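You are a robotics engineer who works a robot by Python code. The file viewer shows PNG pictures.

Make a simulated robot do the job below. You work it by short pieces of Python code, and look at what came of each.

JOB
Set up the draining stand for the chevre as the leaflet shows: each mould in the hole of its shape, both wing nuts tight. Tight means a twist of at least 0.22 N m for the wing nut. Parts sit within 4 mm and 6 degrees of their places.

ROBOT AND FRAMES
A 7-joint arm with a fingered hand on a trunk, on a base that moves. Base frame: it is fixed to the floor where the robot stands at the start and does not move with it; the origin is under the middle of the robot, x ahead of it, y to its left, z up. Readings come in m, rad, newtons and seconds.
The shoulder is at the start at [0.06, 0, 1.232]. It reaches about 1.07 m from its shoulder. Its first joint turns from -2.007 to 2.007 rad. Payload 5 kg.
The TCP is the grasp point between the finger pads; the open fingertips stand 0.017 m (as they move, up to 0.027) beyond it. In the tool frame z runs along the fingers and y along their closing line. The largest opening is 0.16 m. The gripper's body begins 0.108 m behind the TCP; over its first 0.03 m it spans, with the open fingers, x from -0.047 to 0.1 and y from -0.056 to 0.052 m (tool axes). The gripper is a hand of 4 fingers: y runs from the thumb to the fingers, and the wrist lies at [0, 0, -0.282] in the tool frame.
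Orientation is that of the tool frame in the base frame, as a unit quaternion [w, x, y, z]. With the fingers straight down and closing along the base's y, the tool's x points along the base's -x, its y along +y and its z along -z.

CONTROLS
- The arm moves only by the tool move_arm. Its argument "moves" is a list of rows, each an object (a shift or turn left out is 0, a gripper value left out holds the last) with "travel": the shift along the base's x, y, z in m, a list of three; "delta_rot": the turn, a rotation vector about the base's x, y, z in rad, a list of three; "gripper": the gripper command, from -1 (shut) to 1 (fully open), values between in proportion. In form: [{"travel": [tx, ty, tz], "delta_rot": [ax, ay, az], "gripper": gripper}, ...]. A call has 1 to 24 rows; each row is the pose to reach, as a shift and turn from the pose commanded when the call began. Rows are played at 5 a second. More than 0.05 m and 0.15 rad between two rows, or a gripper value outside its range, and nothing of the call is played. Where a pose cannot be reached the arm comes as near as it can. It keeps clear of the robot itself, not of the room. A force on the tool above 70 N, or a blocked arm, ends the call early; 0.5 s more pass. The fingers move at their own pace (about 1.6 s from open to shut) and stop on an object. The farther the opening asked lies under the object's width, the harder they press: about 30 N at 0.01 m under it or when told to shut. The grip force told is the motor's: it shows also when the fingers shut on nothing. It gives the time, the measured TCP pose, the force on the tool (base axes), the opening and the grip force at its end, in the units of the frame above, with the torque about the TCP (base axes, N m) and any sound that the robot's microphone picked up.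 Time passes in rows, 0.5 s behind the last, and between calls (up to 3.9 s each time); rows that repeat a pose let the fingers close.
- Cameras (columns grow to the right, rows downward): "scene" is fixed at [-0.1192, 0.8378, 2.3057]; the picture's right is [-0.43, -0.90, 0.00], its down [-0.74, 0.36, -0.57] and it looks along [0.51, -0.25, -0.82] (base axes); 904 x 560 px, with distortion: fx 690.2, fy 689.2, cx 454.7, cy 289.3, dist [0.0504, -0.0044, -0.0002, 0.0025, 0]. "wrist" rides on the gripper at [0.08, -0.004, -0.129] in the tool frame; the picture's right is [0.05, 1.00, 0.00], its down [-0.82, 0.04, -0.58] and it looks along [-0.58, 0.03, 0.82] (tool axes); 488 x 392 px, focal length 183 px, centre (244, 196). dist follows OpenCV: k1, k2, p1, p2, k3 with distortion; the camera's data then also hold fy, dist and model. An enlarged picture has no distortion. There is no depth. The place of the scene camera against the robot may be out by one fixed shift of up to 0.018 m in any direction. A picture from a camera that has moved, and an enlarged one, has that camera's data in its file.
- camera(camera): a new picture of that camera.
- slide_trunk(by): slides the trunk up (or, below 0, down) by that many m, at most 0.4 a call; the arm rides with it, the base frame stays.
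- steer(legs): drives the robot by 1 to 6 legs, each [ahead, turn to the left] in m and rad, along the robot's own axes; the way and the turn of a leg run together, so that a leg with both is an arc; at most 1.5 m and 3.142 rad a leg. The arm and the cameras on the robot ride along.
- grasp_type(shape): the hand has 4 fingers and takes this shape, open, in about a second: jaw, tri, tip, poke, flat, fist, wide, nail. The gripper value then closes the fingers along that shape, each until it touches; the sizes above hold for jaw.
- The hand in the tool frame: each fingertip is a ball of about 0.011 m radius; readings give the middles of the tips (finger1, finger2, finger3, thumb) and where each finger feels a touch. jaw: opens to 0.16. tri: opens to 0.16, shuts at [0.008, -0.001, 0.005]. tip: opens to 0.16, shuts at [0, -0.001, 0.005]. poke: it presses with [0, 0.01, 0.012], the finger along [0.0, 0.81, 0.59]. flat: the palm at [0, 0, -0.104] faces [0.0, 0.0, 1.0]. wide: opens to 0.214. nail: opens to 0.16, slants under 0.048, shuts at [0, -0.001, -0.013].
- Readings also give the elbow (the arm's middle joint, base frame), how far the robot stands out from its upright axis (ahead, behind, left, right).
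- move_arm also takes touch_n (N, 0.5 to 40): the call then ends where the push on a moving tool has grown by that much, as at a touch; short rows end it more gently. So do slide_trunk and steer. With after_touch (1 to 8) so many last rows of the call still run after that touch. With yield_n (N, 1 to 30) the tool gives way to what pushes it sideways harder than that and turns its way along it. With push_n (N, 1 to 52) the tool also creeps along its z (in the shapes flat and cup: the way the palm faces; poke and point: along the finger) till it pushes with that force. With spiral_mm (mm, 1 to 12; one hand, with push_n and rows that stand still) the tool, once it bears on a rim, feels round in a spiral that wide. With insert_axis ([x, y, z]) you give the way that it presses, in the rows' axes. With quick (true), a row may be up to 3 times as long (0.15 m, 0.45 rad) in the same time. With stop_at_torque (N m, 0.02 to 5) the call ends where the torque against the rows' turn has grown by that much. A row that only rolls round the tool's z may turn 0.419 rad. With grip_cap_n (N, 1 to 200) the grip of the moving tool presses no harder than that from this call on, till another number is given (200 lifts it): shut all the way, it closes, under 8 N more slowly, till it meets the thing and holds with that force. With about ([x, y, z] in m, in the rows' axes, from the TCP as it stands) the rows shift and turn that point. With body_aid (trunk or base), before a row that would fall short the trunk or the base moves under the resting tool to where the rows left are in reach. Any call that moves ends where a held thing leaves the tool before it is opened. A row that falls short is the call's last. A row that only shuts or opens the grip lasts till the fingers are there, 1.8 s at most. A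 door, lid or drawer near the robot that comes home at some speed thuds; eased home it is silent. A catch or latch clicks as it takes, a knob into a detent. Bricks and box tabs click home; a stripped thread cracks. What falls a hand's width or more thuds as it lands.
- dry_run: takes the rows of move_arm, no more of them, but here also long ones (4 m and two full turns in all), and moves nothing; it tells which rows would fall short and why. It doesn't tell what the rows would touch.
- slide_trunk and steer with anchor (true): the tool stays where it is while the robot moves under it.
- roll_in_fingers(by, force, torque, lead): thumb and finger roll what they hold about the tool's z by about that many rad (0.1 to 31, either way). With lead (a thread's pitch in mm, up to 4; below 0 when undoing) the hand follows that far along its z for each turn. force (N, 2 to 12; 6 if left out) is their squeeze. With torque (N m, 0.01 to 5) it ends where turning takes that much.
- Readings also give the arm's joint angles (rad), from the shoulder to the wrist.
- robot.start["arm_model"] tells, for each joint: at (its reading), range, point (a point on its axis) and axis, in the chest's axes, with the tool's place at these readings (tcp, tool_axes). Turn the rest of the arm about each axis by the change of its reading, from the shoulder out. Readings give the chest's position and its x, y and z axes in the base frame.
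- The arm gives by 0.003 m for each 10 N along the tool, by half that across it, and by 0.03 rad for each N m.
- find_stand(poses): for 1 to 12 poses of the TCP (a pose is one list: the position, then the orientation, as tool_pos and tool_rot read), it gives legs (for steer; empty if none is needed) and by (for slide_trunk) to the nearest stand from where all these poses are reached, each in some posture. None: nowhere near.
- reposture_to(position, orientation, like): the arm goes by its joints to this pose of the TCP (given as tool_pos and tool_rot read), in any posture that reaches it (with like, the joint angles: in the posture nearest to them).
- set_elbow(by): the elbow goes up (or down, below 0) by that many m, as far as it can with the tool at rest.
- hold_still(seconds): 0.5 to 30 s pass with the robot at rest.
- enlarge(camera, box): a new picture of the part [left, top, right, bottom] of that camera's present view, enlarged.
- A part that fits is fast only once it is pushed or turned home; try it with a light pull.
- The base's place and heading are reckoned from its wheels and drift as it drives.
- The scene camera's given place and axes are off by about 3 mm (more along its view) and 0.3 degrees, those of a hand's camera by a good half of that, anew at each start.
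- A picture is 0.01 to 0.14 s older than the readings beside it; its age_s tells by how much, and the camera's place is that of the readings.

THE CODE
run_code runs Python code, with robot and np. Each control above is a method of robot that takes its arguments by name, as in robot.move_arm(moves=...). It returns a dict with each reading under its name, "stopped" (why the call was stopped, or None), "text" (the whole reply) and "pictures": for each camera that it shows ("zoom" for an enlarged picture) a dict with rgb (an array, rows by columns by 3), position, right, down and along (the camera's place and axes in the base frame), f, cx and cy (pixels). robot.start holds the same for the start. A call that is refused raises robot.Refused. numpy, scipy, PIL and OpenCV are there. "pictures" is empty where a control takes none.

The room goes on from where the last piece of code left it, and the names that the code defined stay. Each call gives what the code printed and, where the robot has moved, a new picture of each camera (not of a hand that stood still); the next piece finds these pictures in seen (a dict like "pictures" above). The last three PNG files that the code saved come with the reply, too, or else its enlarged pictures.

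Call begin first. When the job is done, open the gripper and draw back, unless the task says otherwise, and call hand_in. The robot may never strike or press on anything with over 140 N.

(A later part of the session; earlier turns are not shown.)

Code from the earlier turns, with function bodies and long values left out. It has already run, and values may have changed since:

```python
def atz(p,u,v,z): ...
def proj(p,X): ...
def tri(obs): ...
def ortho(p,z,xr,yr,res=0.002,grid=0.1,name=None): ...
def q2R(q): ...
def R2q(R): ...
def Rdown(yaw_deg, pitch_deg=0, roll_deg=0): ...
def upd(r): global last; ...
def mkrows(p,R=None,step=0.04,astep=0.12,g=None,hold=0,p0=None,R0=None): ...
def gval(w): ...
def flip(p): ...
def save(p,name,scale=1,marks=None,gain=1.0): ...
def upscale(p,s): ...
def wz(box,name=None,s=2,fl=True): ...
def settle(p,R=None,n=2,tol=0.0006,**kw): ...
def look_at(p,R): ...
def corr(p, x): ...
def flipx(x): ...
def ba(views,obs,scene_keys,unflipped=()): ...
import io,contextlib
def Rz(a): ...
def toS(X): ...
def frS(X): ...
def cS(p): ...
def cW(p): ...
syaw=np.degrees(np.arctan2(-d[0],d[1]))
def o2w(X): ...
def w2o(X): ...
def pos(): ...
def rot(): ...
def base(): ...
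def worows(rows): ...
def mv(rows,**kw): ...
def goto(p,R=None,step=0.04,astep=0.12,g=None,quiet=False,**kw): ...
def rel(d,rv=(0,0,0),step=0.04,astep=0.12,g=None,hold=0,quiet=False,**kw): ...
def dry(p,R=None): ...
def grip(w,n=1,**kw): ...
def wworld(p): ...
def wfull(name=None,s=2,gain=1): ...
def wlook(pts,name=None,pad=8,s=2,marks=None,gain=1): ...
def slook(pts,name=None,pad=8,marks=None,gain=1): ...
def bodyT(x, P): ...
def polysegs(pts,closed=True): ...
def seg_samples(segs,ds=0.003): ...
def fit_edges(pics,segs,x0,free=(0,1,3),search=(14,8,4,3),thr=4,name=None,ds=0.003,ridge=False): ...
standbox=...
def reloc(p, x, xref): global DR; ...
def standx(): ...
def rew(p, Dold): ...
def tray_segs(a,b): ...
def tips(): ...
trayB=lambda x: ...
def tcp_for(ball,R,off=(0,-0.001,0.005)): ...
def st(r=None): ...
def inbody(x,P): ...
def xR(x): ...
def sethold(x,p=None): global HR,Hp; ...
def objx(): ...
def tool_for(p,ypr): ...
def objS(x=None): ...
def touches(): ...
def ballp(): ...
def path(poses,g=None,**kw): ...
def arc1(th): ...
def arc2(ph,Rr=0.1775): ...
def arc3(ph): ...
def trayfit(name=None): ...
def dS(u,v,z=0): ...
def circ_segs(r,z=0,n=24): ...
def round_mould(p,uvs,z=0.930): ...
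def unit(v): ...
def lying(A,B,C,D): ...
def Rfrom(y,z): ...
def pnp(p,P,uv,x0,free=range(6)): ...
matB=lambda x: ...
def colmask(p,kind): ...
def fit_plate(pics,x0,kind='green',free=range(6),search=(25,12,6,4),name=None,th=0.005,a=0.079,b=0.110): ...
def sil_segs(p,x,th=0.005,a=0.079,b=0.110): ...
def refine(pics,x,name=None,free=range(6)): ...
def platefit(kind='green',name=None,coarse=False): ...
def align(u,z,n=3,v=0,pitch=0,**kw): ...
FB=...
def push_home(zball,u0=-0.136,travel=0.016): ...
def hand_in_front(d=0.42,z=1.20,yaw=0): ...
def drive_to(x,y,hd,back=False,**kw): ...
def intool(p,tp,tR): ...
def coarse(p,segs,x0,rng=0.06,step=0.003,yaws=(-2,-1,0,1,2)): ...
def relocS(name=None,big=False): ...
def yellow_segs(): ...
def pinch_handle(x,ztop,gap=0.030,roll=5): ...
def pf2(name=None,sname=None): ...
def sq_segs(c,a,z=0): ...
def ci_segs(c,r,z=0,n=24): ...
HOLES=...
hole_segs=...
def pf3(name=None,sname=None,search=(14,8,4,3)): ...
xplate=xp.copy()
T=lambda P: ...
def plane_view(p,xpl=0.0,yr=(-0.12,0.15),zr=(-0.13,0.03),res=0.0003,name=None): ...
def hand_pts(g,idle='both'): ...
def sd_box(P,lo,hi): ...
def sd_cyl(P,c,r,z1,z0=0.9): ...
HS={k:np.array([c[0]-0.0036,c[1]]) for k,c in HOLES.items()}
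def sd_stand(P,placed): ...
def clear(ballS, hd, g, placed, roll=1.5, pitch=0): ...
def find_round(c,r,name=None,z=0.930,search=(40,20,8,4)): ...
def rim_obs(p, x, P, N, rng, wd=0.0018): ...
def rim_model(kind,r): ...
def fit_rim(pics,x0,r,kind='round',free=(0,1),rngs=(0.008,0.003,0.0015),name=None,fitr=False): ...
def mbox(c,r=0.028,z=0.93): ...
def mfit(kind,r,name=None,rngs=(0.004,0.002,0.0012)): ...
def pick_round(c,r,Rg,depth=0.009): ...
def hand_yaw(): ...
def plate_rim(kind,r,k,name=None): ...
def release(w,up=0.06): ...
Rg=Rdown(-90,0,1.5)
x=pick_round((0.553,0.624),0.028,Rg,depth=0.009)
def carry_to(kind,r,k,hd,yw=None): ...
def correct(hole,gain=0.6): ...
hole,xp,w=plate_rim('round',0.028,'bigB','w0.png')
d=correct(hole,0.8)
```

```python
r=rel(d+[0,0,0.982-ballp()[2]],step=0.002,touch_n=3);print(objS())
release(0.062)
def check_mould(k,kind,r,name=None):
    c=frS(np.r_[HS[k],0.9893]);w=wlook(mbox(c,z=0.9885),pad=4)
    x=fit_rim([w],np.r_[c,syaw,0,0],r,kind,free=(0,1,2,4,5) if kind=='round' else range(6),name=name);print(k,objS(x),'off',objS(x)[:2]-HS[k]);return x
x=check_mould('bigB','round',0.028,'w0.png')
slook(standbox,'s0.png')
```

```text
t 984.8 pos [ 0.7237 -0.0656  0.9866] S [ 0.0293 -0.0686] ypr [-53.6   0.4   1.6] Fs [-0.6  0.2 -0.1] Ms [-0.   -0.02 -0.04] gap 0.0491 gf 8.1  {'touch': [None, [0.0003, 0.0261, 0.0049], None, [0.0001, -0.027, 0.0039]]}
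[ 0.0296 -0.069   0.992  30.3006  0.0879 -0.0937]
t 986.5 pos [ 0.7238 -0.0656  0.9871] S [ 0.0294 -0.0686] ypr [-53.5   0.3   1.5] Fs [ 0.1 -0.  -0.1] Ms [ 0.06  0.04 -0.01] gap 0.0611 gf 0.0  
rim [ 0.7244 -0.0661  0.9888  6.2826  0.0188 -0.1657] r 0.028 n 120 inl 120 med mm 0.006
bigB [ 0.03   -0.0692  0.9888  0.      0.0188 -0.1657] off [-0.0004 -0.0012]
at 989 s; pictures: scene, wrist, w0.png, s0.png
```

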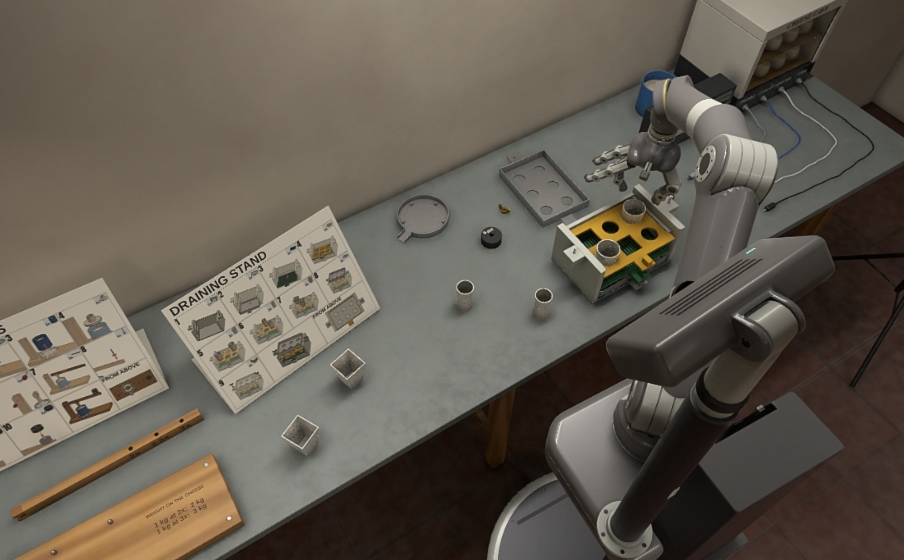

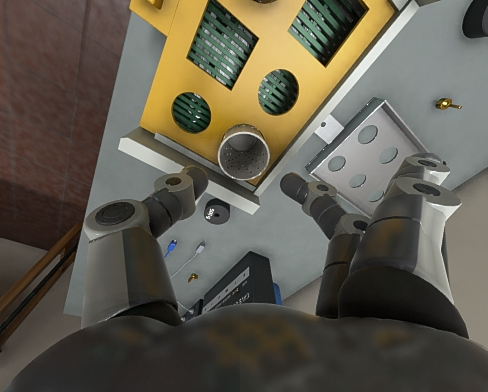

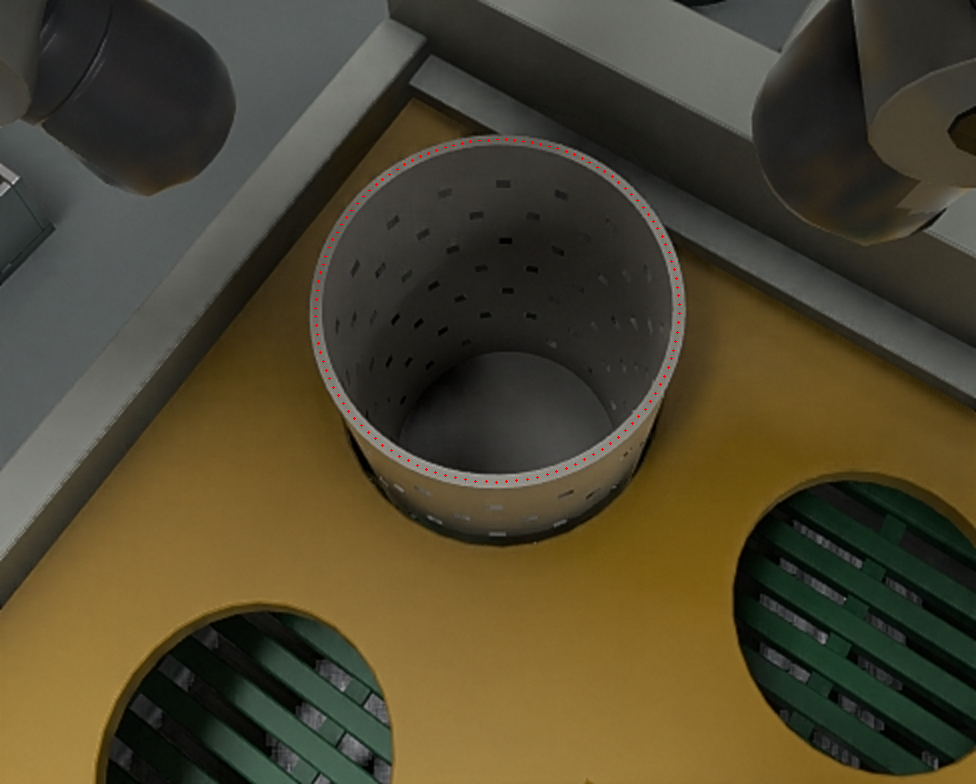

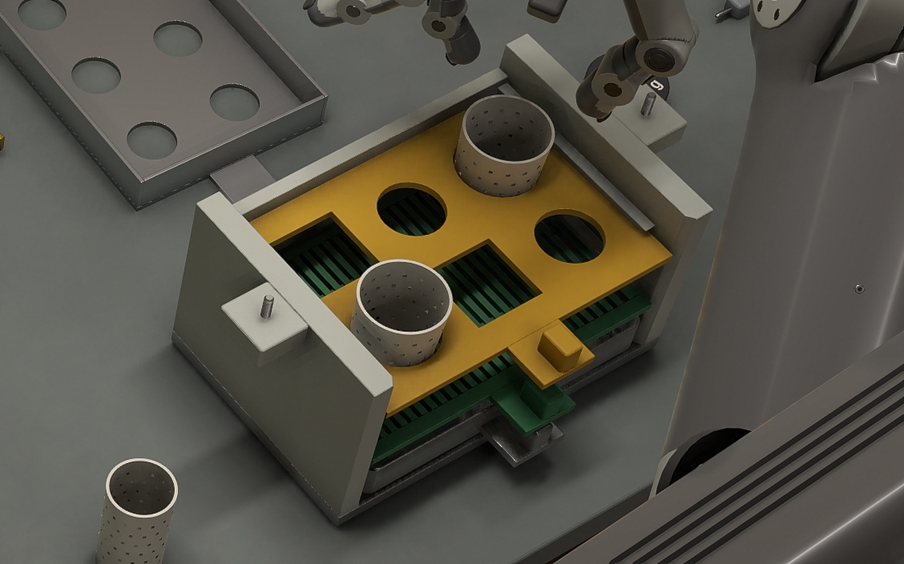

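```python
goto(np.r_[pos()[:2],1.09],quiet=True)
Rg=Rdown(-70,0,1.5)
goto(tcp_for([0.625,0.244,1.08],Rg),Rg,quiet=True)
x=pick_round((0.625,0.244),0.021,Rg,depth=0.009)
x=fit_rim([wlook(mbox(x,0.021),pad=4)],x,0.021,fitr=True,rngs=(0.003,0.002),name='w1.png')
```

```text
t 992.8 pos [0.6239 0.2431 1.0871] S [-0.0361  0.2491] ypr [-69.9   0.3   1.6] Fs [0.2 0.  0.2] Ms [-0.   -0.02 -0.01] gap 0.0598 gf 0.2  
rim [0.6248 0.2428 0.93   0.     0.     0.    ] r 0.021 n 120 inl 120 med mm 0.192
t 997.9 pos [0.628  0.2436 0.9266] S [-0.0319  0.2492] ypr [-70.    0.1   1.5] Fs [-0.6  0.5  0.4] Ms [ 0.    0.01 -0.01] gap 0.0602 gf 0.1  
rim [0.6238 0.2432 0.9297 0.     0.     0.    ] r 0.021 n 102 inl 101 med mm 0.012
offset [ 0.0033  0.0001 -0.0081]
t 999.0 pos [0.6249 0.2453 0.9249] S [-0.0348  0.2512] ypr [-70.    0.1   1.6] Fs [0.6 0.9 0.1] Ms [-0.01 -0.03  0.02] gap 0.0602 gf 0.0  
offset [ 0.0002  0.0018 -0.0098]
rim [0.6239 0.2428 0.9297 0.     0.     0.    ] r 0.0211 n 107 inl 106 med mm 0.005
at 999 s; pictures: scene, wrist, w1.png
```

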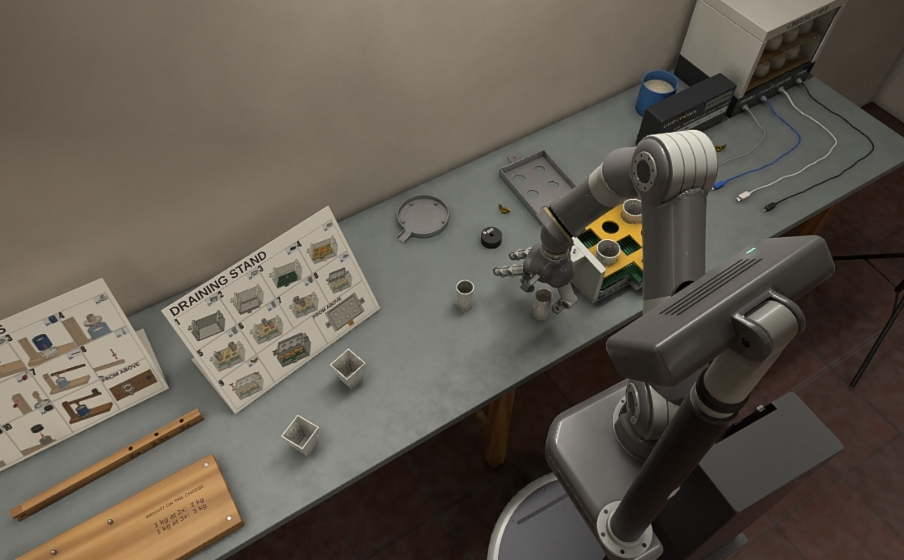

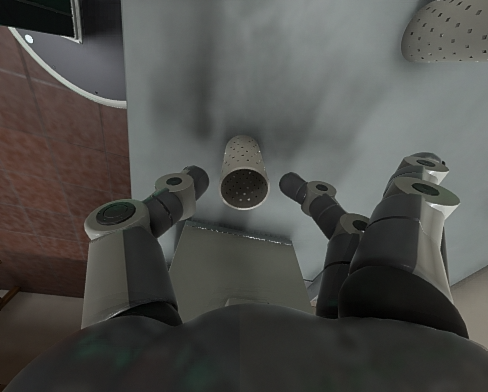

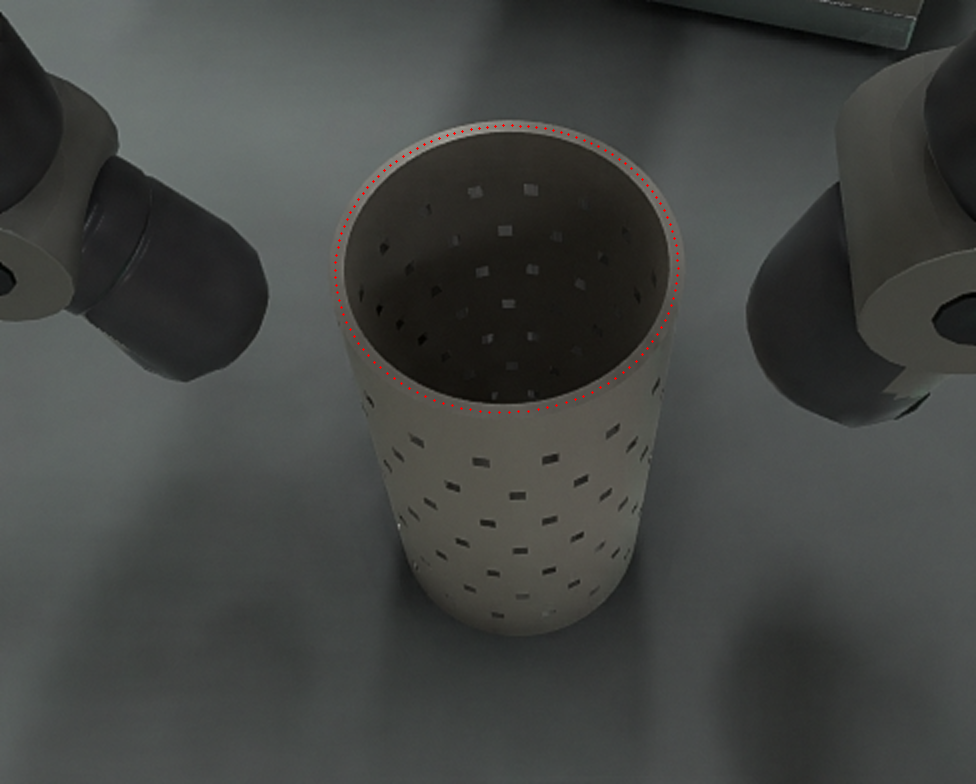

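```python
e=inbody(x,ballp());print(e)
rel([-e[0]*0.6,-e[1]*0.6,0.0005],quiet=True);print(inbody(x,ballp()))
grip(2*0.021+0.002,grip_cap_n=8);grip(0.026,n=3,grip_cap_n=8)
sethold(x);mfit('round',0.021)
rel([0,0,0.02],step=0.005,hold=1);mfit('round',0.021,'w1.png')
hole,xp,w=carry_to('round',0.021,'smallF',40)
d=correct(hole,0.8)
```

```text
[ 0.0001  0.0022 -0.0098]
[-0.0006  0.0007 -0.0073]
t 1000.7 pos [0.6242 0.2439 0.9274] S [-0.0357  0.2499] ypr [-69.9   0.3   1.5] Fs [ 0.1  0.1 -0.1] Ms [-0.02  0.   -0.02] gap 0.0438 gf 0.1  
t 1002.2 pos [0.6242 0.2439 0.9273] S [-0.0357  0.2499] ypr [-70.    0.1   1.5] Fs [0.2 0.1 0.1] Ms [-0.01  0.01 -0.03] gap 0.037 gf 7.7  {'touch': [None, [0.0004, 0.0197, 0.0064], None, [0.0002, -0.0197, 0.0038]]}
hold [-0.0009 -0.0005 -0.0024] [70.02  1.38 -0.57]
rim [ 0.6253  0.2433  0.9299  0.     -0.2195 -0.4866] r 0.021 n 118 inl 114 med mm 0.014
 rim-ball [-0.0019  0.0004 -0.0076] S [-0.0347  0.2491  0.9299 -6.2826 -0.2195 -0.4866]
t 1003.7 pos [0.6251 0.245  0.9482] S [-0.0347  0.2509] ypr [-69.9   0.1   1.6] Fs [-0.3  0.3  0.6] Ms [0.   0.03 0.  ] gap 0.037 gf 8.4  {'touch': [None, [-0.0003, 0.0199, 0.0064], None, [-0.0002, -0.0203, 0.0036]]}
rim [ 0.6256  0.2459  0.9511  0.16   -0.3924 -0.4737] r 0.021 n 113 inl 109 med mm 0.011
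 rim-ball [-0.0014 -0.0011 -0.008 ] S [-0.0341  0.2517  0.9511 -6.1226 -0.3924 -0.4737]
t 1009.1 pos [ 0.6581 -0.0715  1.1179] S [-0.0365 -0.0673] ypr [-44.4   0.5   1.2] Fs [ 0.2 -0.1  0.1] Ms [-0.01  0.03 -0.02] gap 0.0373 gf 7.6  {'touch': [None, [0.0002, 0.0195, 0.0063], None, [-0.0001, -0.0198, 0.0035]]}
rim [ 0.6574 -0.0712  1.121  25.6538  0.1164 -0.3601] r 0.021 n 97 inl 78 med mm 0.045
 rim-ball [-0.0004 -0.0007 -0.0082] S [-0.0371 -0.067   1.121  19.3712  0.1164 -0.3601]
t 1013.7 pos [ 0.6547 -0.0721  1.0459] S [-0.04   -0.0675] ypr [-44.    0.6   1.5] Fs [ 0.2  0.7 -0.6] Ms [-0.03  0.02  0.01] gap 0.0373 gf 7.7  {'touch': [None, [0.001, 0.0203, 0.0061], None, [0.0, -0.0199, 0.0039]]}
fit [ 0.6835 -0.0008  0.9563  6.2211  0.      0.    ] n 550 of 644 inl 436 med 0.97 [-0.0035  0.0001 -0.0615]
rim [ 0.6538 -0.0713  1.0534 26.0586  3.2972 -2.3565] r 0.021 n 112 inl 83 med mm 0.083
 rim-ball [ 0.0003 -0.0009 -0.0126] S [-0.0408 -0.0666  1.0534 19.776   3.2972 -2.3565]
bottom-hole [-0.0064 -0.0035  0.0173] top-hole [-0.0032  0.0012  0.0971]
corr [0.0052 0.0017 0.    ]
at 1014 s; pictures: scene, wrist, w1.png, w0.png
```

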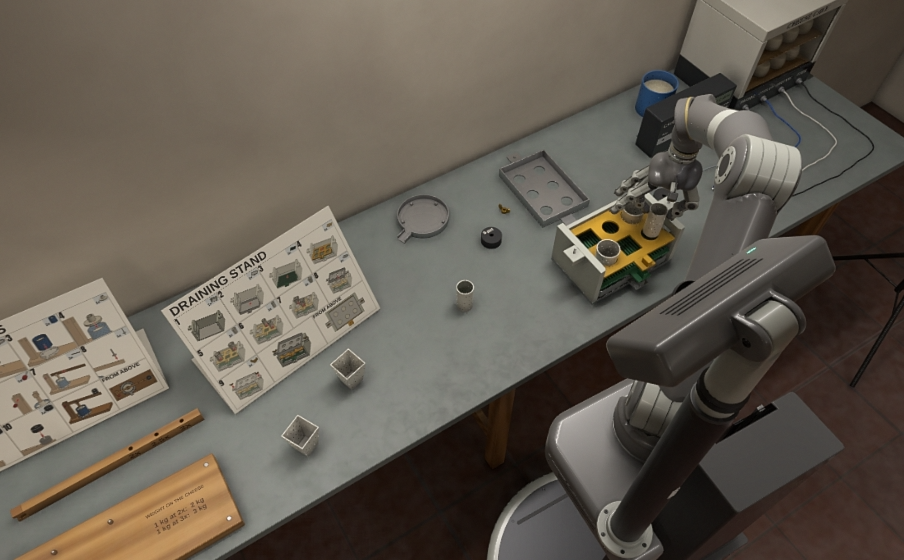

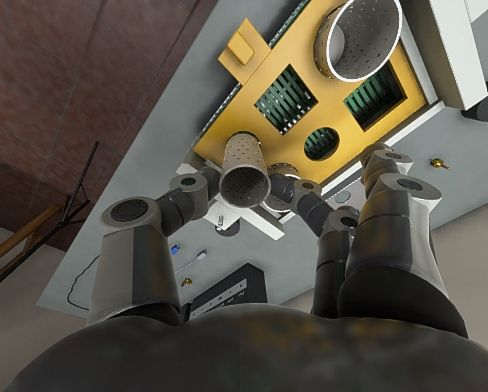

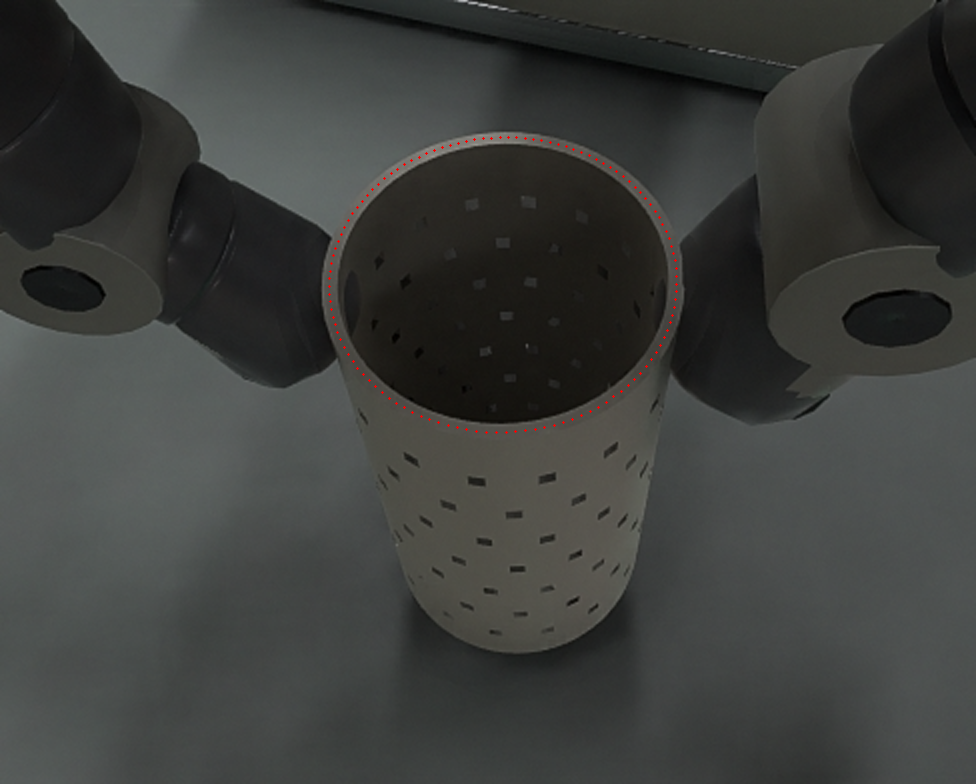

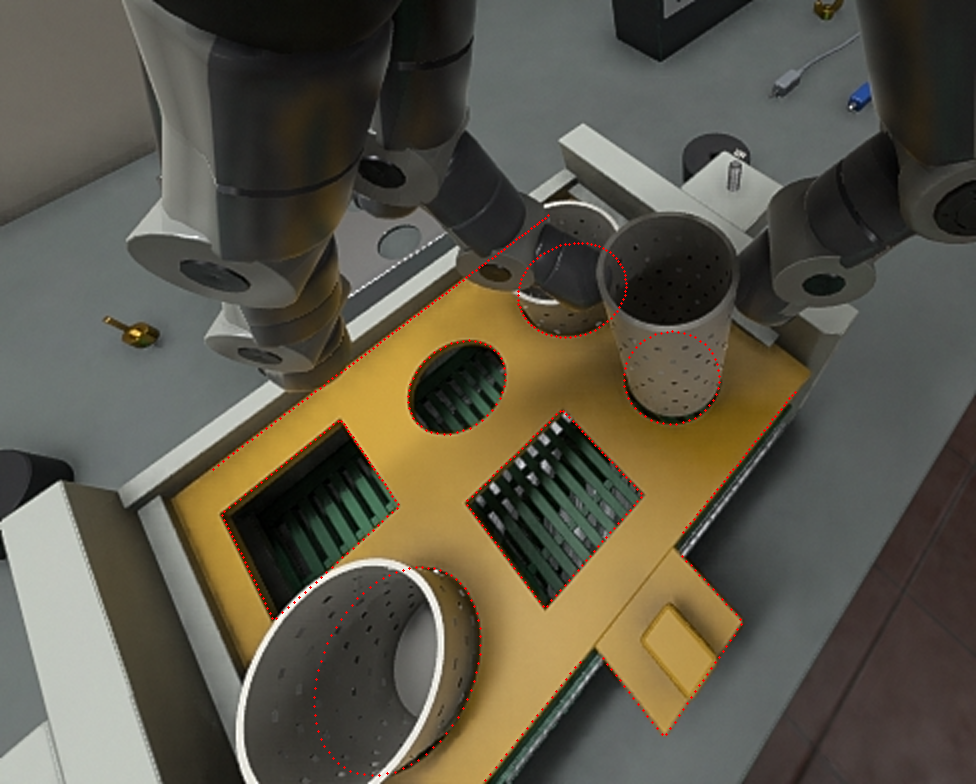

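```python
def cone_segs(p,x,r,rb,h=0.08):
    cb=inbody(x,p['position']);segs=[]
    ra=r+(r-rb)/h*cb[2];D=np.hypot(*cb[:2]);a0=np.arctan2(cb[1],cb[0]);da=np.arccos(min(1,ra/D))
    for s in(-1,1):
        t=a0+s*da;n=np.array([np.cos(t),np.sin(t)]);r1=r-(r-rb)*0.25
        segs.append((np.r_[n*r1,-0.25*h],np.r_[n*rb,-h]))
    ts=np.linspace(a0-da,a0+da,14);segs+=polysegs([[rb*np.cos(t),rb*np.sin(t),-h] for t in ts],closed=False)
    return segs
def mfit2(r,rb,name=None,x=None,foot=True,search=(10,6,4,3)):
    x=objx() if x is None else x;w=wlook(bodyT(x,np.array([[i*(r+0.008),j*(r+0.008),z] for i in(-1,1) for j in(-1,1) for z in(0,-0.08)])),pad=4)
    cs=cone_segs(w,x,r,rb);ts=np.arange(36)*2*np.pi/36;cb=inbody(x,w['position']);a0=np.arctan2(cb[1],cb[0])
    inner=polysegs([[(r-0.0018)*np.cos(t),(r-0.0018)*np.sin(t),0] for t in a0+np.linspace(-1.7,1.7,20)],closed=False)
    outer=polysegs([[r*np.cos(t),r*np.sin(t),0] for t in a0+np.linspace(1.4,2*np.pi-1.4,20)],closed=False)
    x=fit_edges([w],(cs if foot else cs[:2])+inner+outer,x,free=(0,1,2,4,5),search=search,name=name,ds=0.001,thr=3)
    with contextlib.redirect_stdout(io.StringIO()): sethold(x)
    print(' rim-ball',inbody(x,ballp()),'S',objS());return w
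x0=np.r_[ballp()+[0.0006,0.0006,0.008],26,0,0]
for rb in(0.017,0.018,0.019):
    w=mfit2(0.021,rb,'w0.png' if rb==0.018 else None,x=x0)
```

```text
fit [ 0.6551 -0.0718  1.0503 26.      0.3724  0.5606] n 161 of 273 inl 133 med 0.29
 rim-ball [-0.0013 -0.0005 -0.0095] S [-0.0395 -0.0673  1.0503 19.7174  0.3724  0.5606]
fit [ 0.6547 -0.0715  1.0511 26.      1.6758  0.7998] n 217 of 273 inl 175 med 0.69
 rim-ball [-0.0008 -0.0009 -0.0103] S [-0.0399 -0.067   1.0511 19.7174  1.6758  0.7998]
fit [ 0.6545 -0.0714  1.0514 26.      0.834   1.5444] n 257 of 273 inl 205 med 0.8
 rim-ball [-0.0008 -0.0012 -0.0105] S [-0.0401 -0.0669  1.0514 19.7174  0.834   1.5444]
at 1014 s; pictures: w0.png
```

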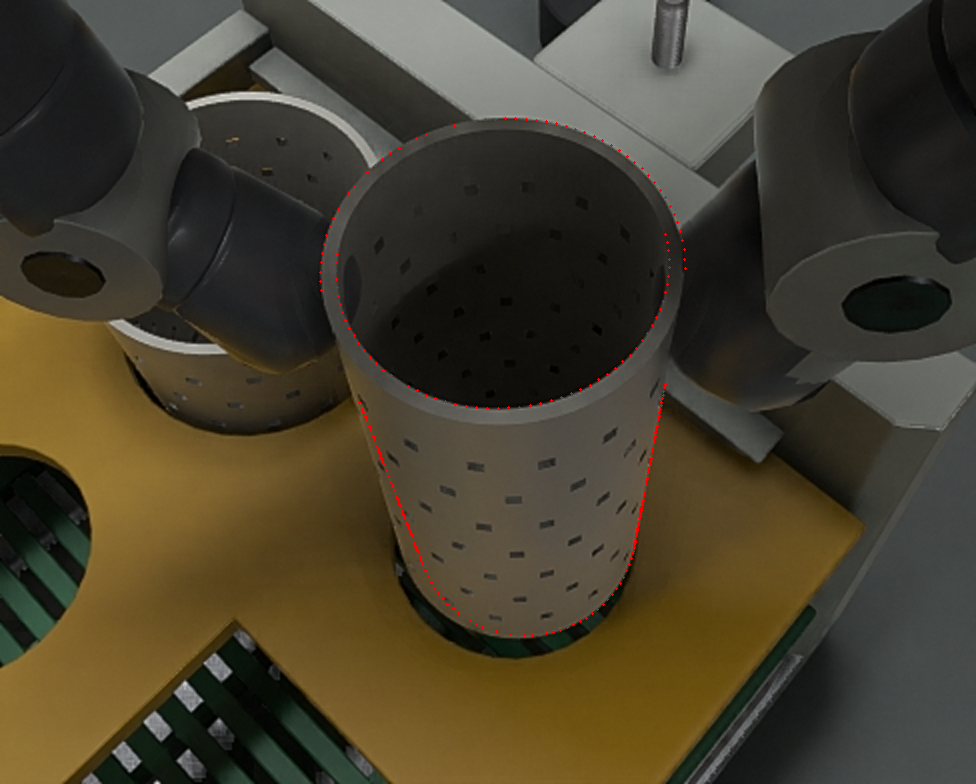

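```python
for rb in(0.0195,0.020,0.0205,0.021):
    w=mfit2(0.021,rb,'w0.png' if rb==0.020 else None,x=x0)
c=frS(np.r_[HS['smallB'],0.9563]);w2=wlook(mbox(c,0.021,0.99),pad=4)
for rr in(0.021,0.0215,0.022):
    xh=fit_edges([w2],circ_segs(rr,n=36),np.r_[c,0,0,0],free=(0,1),search=(10,6,3),ds=0.001,name='w1.png' if rr==0.0215 else None)
```

```text
fit [ 0.6549 -0.0716  1.0507 26.      0.5655  0.7768] n 270 of 273 inl 241 med 0.52
 rim-ball [-0.0011 -0.0007 -0.0098] S [-0.0397 -0.0671  1.0507 19.7174  0.5655  0.7768]
fit [ 0.6552 -0.0719  1.0501 26.      0.3385  0.2961] n 270 of 273 inl 260 med 0.17
 rim-ball [-0.0013 -0.0003 -0.0093] S [-0.0395 -0.0674  1.0501 19.7174  0.3385  0.2961]
fit [ 0.6554 -0.072   1.0497 26.      0.2114 -0.0767] n 282 of 286 inl 250 med 0.68
 rim-ball [-0.0015  0.     -0.0088] S [-0.0392 -0.0676  1.0497 19.7174  0.2114 -0.0767]
fit [ 0.6558 -0.0722  1.0489 26.      0.1258 -0.7613] n 273 of 286 inl 200 med 0.75
 rim-ball [-0.0018  0.0005 -0.008 ] S [-0.0388 -0.0678  1.0489 19.7174  0.1258 -0.7613]
fit [0.7174 0.0035 0.9563 0.     0.     0.    ] n 90 of 108 inl 38 med 2.04
fit [0.7177 0.0029 0.9563 0.     0.     0.    ] n 108 of 108 inl 63 med 1.13
fit [0.7177 0.0025 0.9563 0.     0.     0.    ] n 108 of 108 inl 49 med 1.64
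at 1014 s; pictures: w0.png, w1.png
```

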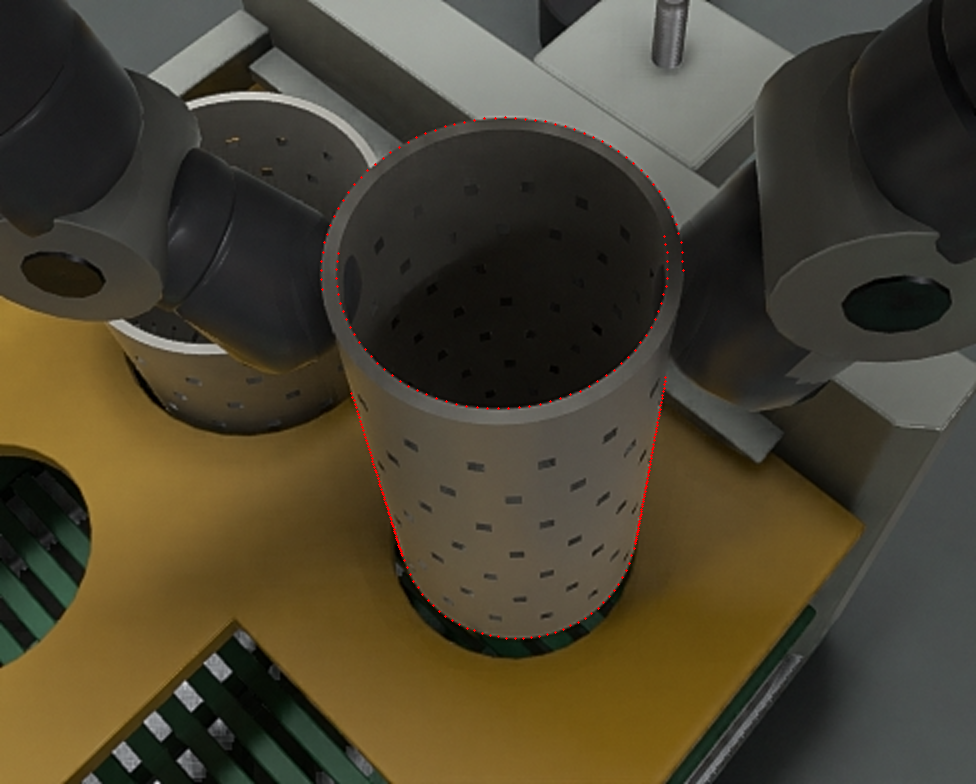

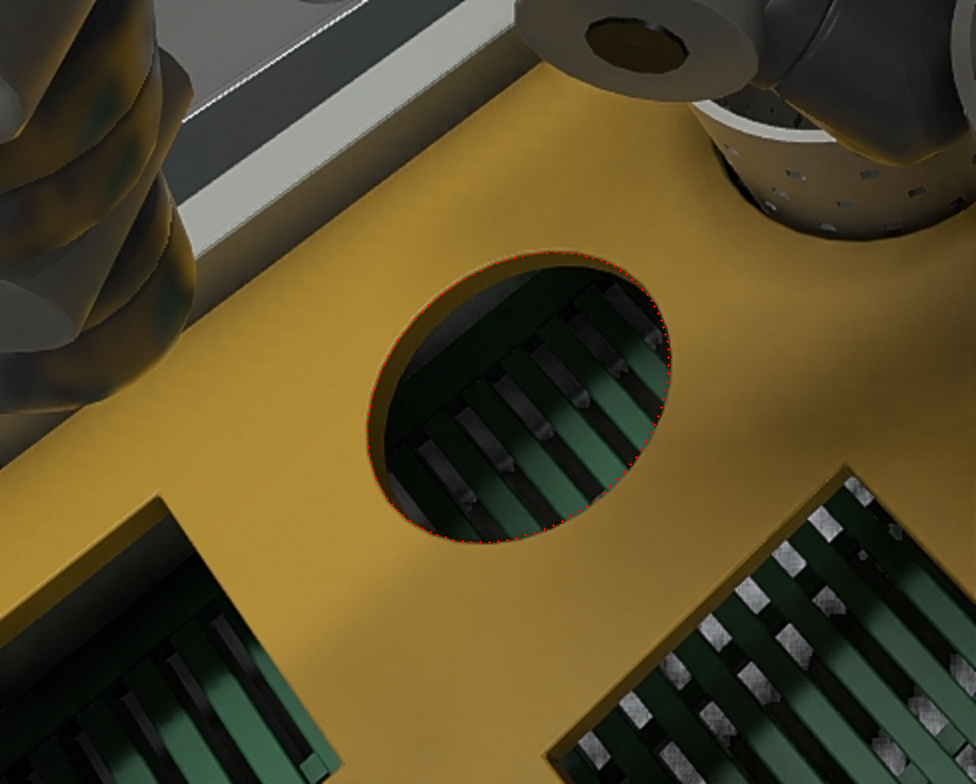

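```python
def foot_vs_hole(k,r,rb,rh,name=None):
    with contextlib.redirect_stdout(io.StringIO()) as f:
        w0=wlook(list(bodyT(xplate,np.array([[i*0.079,j*0.11,0] for i in(-1,1) for j in(-1,1)]))),pad=4)
        xp=fit_edges([w0],FB+hole_segs,xplate,free=(0,1,2,3),search=(12,8,4,3),ds=0.002)
        hole=bodyT(xp,np.array([HOLES[k][0],HOLES[k][1],0]))
        w=mfit2(r,rb,foot=objx()[2]-0.08>0.958);x=objx()
        cb=w['position']-hole;a0=np.arctan2(cb[1],cb[0])
        arc=polysegs([[rh*np.cos(t),rh*np.sin(t),0] for t in a0+np.linspace(-1.35,1.35,24)],closed=False)
        xh=fit_edges([w],arc,np.r_[hole,0,0,0],free=(0,1),search=(7,4,3),ds=0.001,name=name)
    L=[l.split(']')[-1] for l in f.getvalue().split('\n') if l.startswith('fit')];print(L)
    b=bodyT(x,np.array([0,0,-0.08]));print('plate z',round(xp[2],4),'foot-hole(plate fit)',Rz(-syaw).apply(b-hole),'(arc)',Rz(-syaw).apply(b-xh[:3]),'tilt',x[4:],'ball',inbody(x,ballp()))
    return xh[:3]-b
w=mfit2(0.021,0.020,x=x0)
e=foot_vs_hole('smallF',0.021,0.020,0.0217)
rel([e[0],e[1],e[2]+0.004],step=0.004,touch_n=2.5,quiet=True);st()
e=foot_vs_hole('smallF',0.021,0.020,0.0217,'w0.png')
```

```text
fit [ 0.6552 -0.0718  1.0501 26.      0.3391  0.2961] n 269 of 273 inl 259 med 0.18
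 rim-ball [-0.0013 -0.0003 -0.0093] S [-0.0395 -0.0674  1.0501 19.7174  0.3391  0.2961]
[' n 547 of 644 inl 474 med 0.36', ' n 268 of 273 inl 259 med 0.19', ' n 46 of 46 inl 45 med 0.32']
plate z 0.9577 foot-hole(plate fit) [-0.0019  0.0008  0.0124] (arc) [-0.0021  0.0009  0.0124] tilt [0.3444 0.2978] ball [-0.0013 -0.0003 -0.0092]
t 1014.7 pos [ 0.6564 -0.0719  1.0383] S [-0.0383 -0.0675] ypr [-44.    0.8   1.5] Fs [ 1.3 -0.3  0.5] Ms [-0.01 -0.03  0.04] gap 0.0373 gf 8.0  {'touch': [None, [0.0005, 0.0202, 0.0058], None, [0.0007, -0.0197, 0.0041]]}
[' n 528 of 644 inl 452 med 0.33', ' n 268 of 273 inl 261 med 0.17', ' n 46 of 46 inl 46 med 0.28']
plate z 0.958 foot-hole(plate fit) [-0.0001  0.0008  0.0045] (arc) [-0.0003  0.0009  0.0045] tilt [0.3536 0.2714] ball [-0.0014 -0.0003 -0.0092]
at 1015 s; pictures: scene, wrist, w0.png
```

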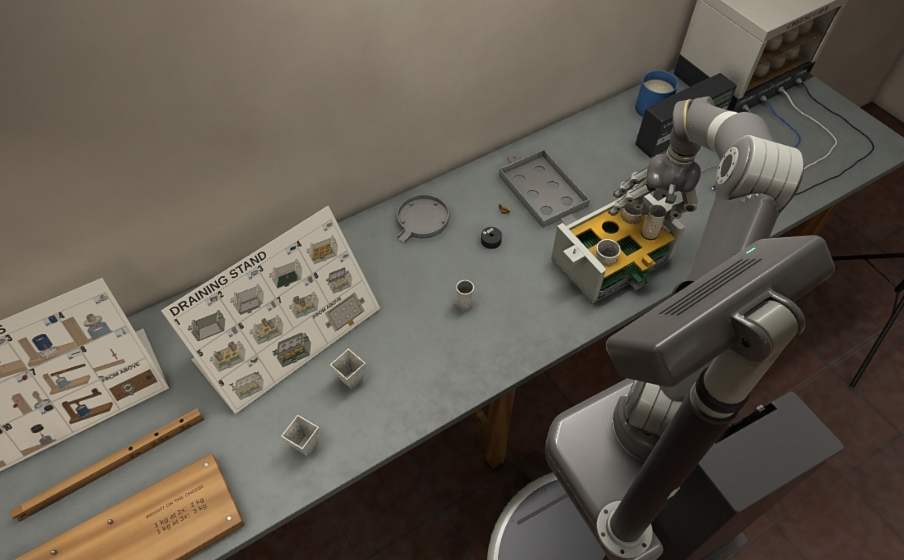

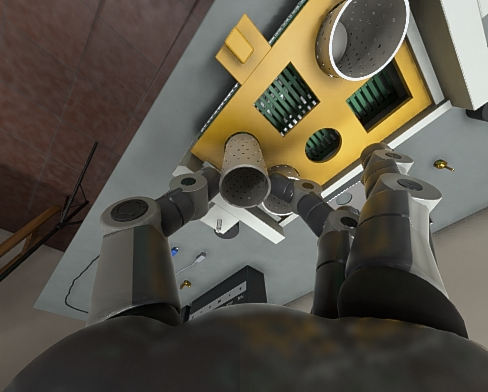

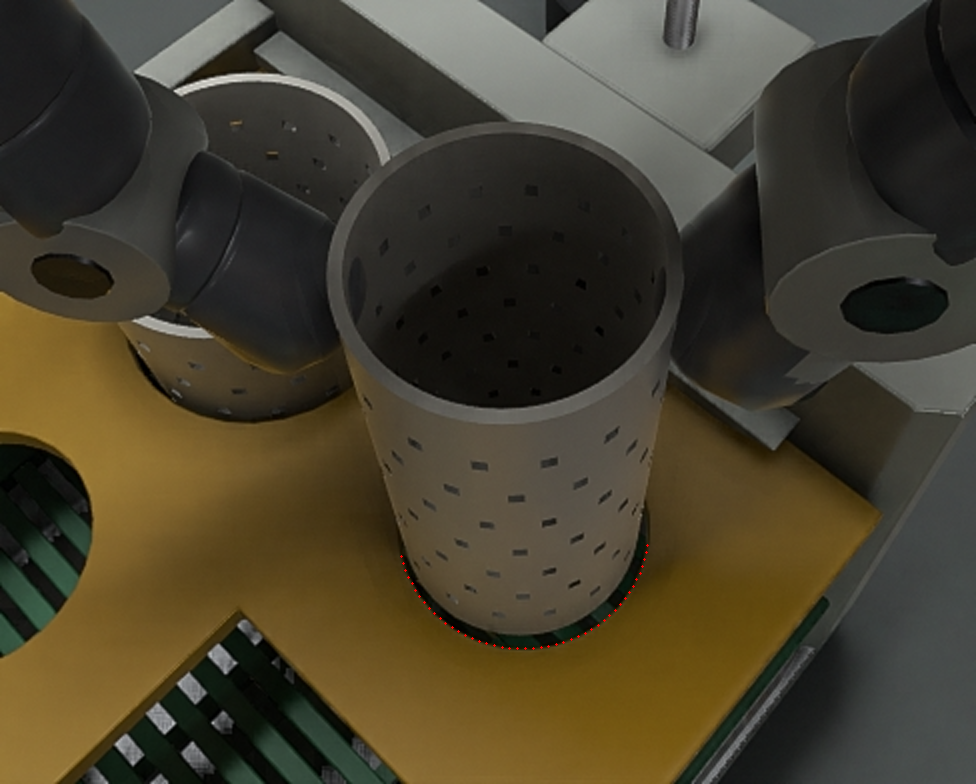

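```python
r=rel([e[0]*0.7,e[1]*0.7,-0.010],step=0.002,touch_n=2.5)
if not r['stopped']: r=rel([0,0,-0.022],step=0.003,touch_n=2.5)
mfit2(0.021,0.020,'w0.png',foot=False)
b=toS(ballp());print(b)
for hd in(36,40,44):print(hd,[ (zb,clear(np.r_[b[:2],zb],hd,0.047,['bigF','bigB'])) for zb in(0.982,0.984,0.986,0.988)])
slook([frS([-0.09,-0.13,0.95]),frS([0.06,-0.02,1.02])],'s0.png')
```

```text
t 1016.1 pos [ 0.6574 -0.074   1.0285] S [-0.0375 -0.0697] ypr [-44.    0.6   1.6] Fs [ 0.4  0.5 -0.2] Ms [0.05 0.02 0.03] gap 0.0373 gf 8.4  {'touch': [None, [0.0004, 0.0203, 0.0062], None, [0.0, -0.0202, 0.004]]}
t 1018.1 pos [ 0.6586 -0.0729  1.0059] S [-0.0362 -0.0688] ypr [-44.    0.8   1.6] Fs [0.3 1.  0.5] Ms [-0.01 -0.02 -0.02] gap 0.0373 gf 8.3  {'touch': [None, [-0.0003, 0.0201, 0.0057], None, [0.0004, -0.0192, 0.0036]]}
fit [ 0.6577 -0.0722  1.0106 25.9595  0.4329  0.2185] n 228 of 234 inl 216 med 0.18
 rim-ball [-0.0003 -0.0013 -0.0097] S [-0.037  -0.068   1.0106 19.6769  0.4329  0.2185]
[-0.0369 -0.0693  1.0009]
36 [(0.982, (-1.4, 'bigB')), (0.984, (0.0, 'bigB')), (0.986, (0.7, 'bigB')), (0.988, (0.8, 'bigB'))]
40 [(0.982, (1.4, 'wallR')), (0.984, (2.4, 'wallR')), (0.986, (3.4, 'wallR')), (0.988, (4.3, 'wallR'))]
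44 [(0.982, (-0.6, 'wallR')), (0.984, (0.4, 'wallR')), (0.986, (1.4, 'wallR')), (0.988, (2.5, 'wallR'))]
at 1018 s; pictures: scene, wrist, w0.png, s0.png
```

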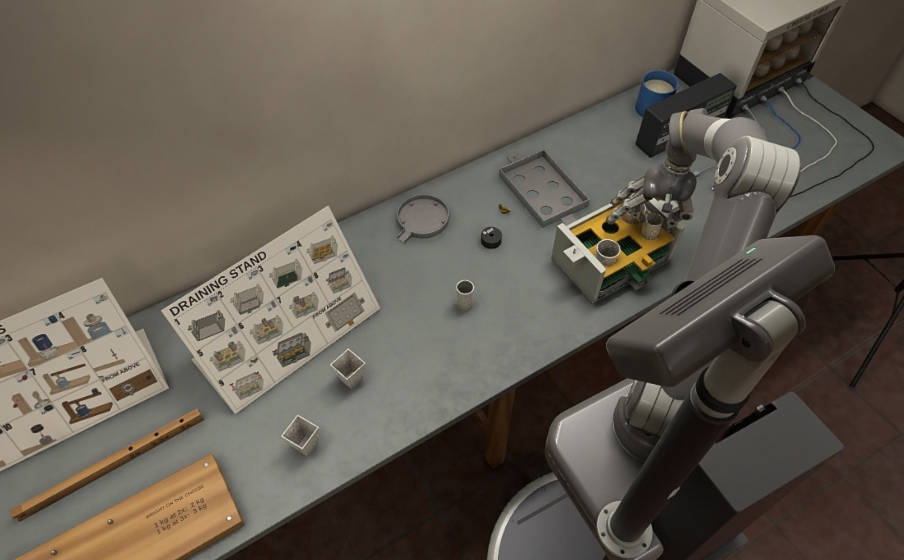

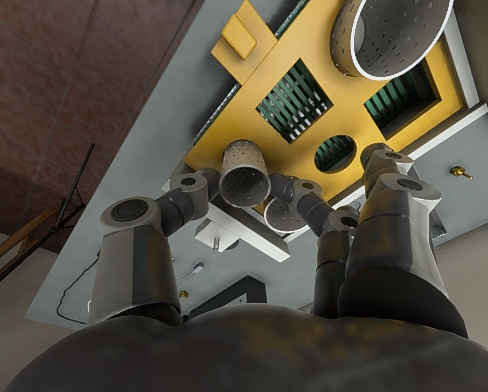

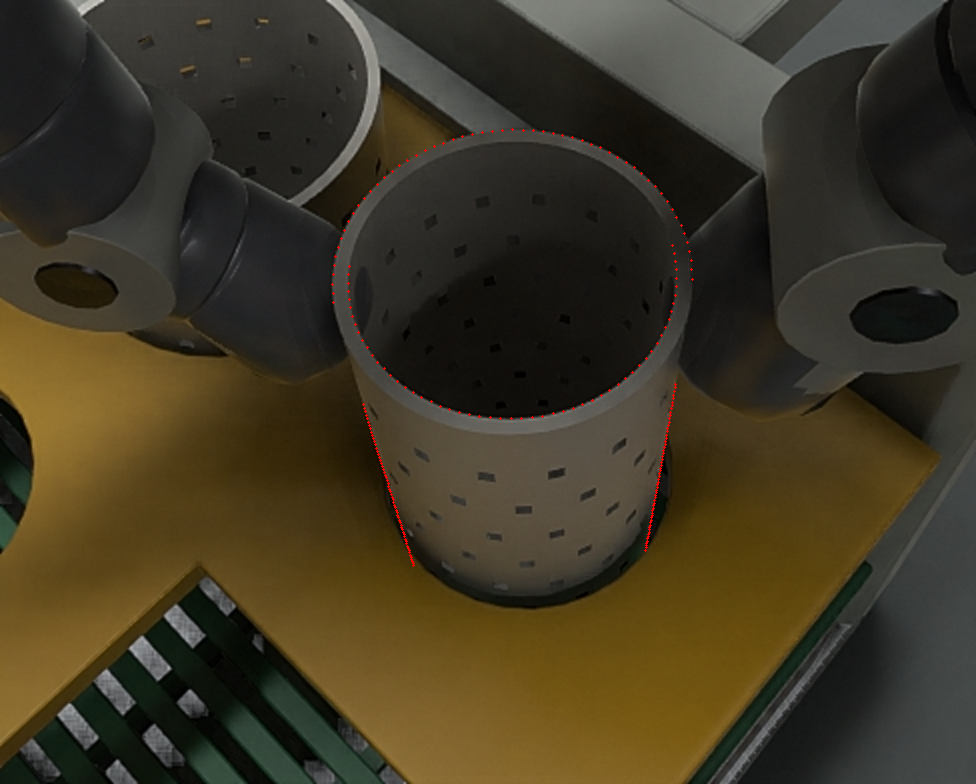

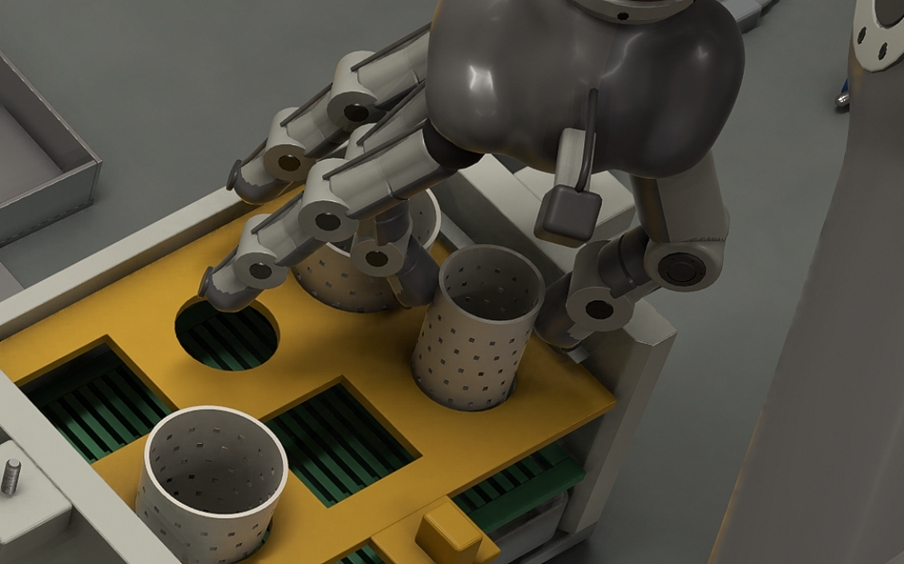

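```python
r=rel(dS(-0.0006,0.0006,0.9855-ballp()[2]),step=0.002,touch_n=2.5);print(objS(),toS(tips()))
release(0.047)
x=check_mould('smallF','round',0.021,'w0.png');x=check_mould('bigB','round',0.028)
slook(standbox,'s0.png')
```

```text
t 1020.2 pos [ 0.6577 -0.073   0.9904] S [-0.0371 -0.0688] ypr [-44.    0.8   1.6] Fs [ 0.1 -0.4 -0.3] Ms [-0.02 -0.01  0.03] gap 0.0373 gf 7.8  {'touch': [None, [-0.0004, 0.0204, 0.0064], None, [-0.0001, -0.02, 0.0043]]}
[-0.0379 -0.068   0.9951 19.6769  0.4329  0.2185] [[ 0.0205  0.0179  0.9908]
 [-0.0151 -0.0503  0.9852]
 [ 0.0581 -0.0282  0.9902]
 [-0.0599 -0.0879  0.9858]]
t 1021.9 pos [ 0.6577 -0.0732  0.9902] S [-0.0371 -0.069 ] ypr [-44.    0.8   1.6] Fs [-0.  -0.  -0.1] Ms [-0.01  0.   -0.02] gap 0.0466 gf 0.1  
rim [ 0.6568 -0.0742  0.9899  6.2826 -0.1442 -0.011 ] r 0.021 n 120 inl 120 med mm 0.008
smallF [-0.0381 -0.0698  0.9899  0.     -0.1442 -0.011 ] off [-0.0005 -0.0018]
rim [ 0.724  -0.0667  0.9896  6.2826  0.0372 -0.2026] r 0.028 n 95 inl 91 med mm 0.012
bigB [ 0.0296 -0.0698  0.9896  0.      0.0372 -0.2026] off [-0.0008 -0.0018]
at 1024 s; pictures: scene, wrist, w0.png, s0.png
```

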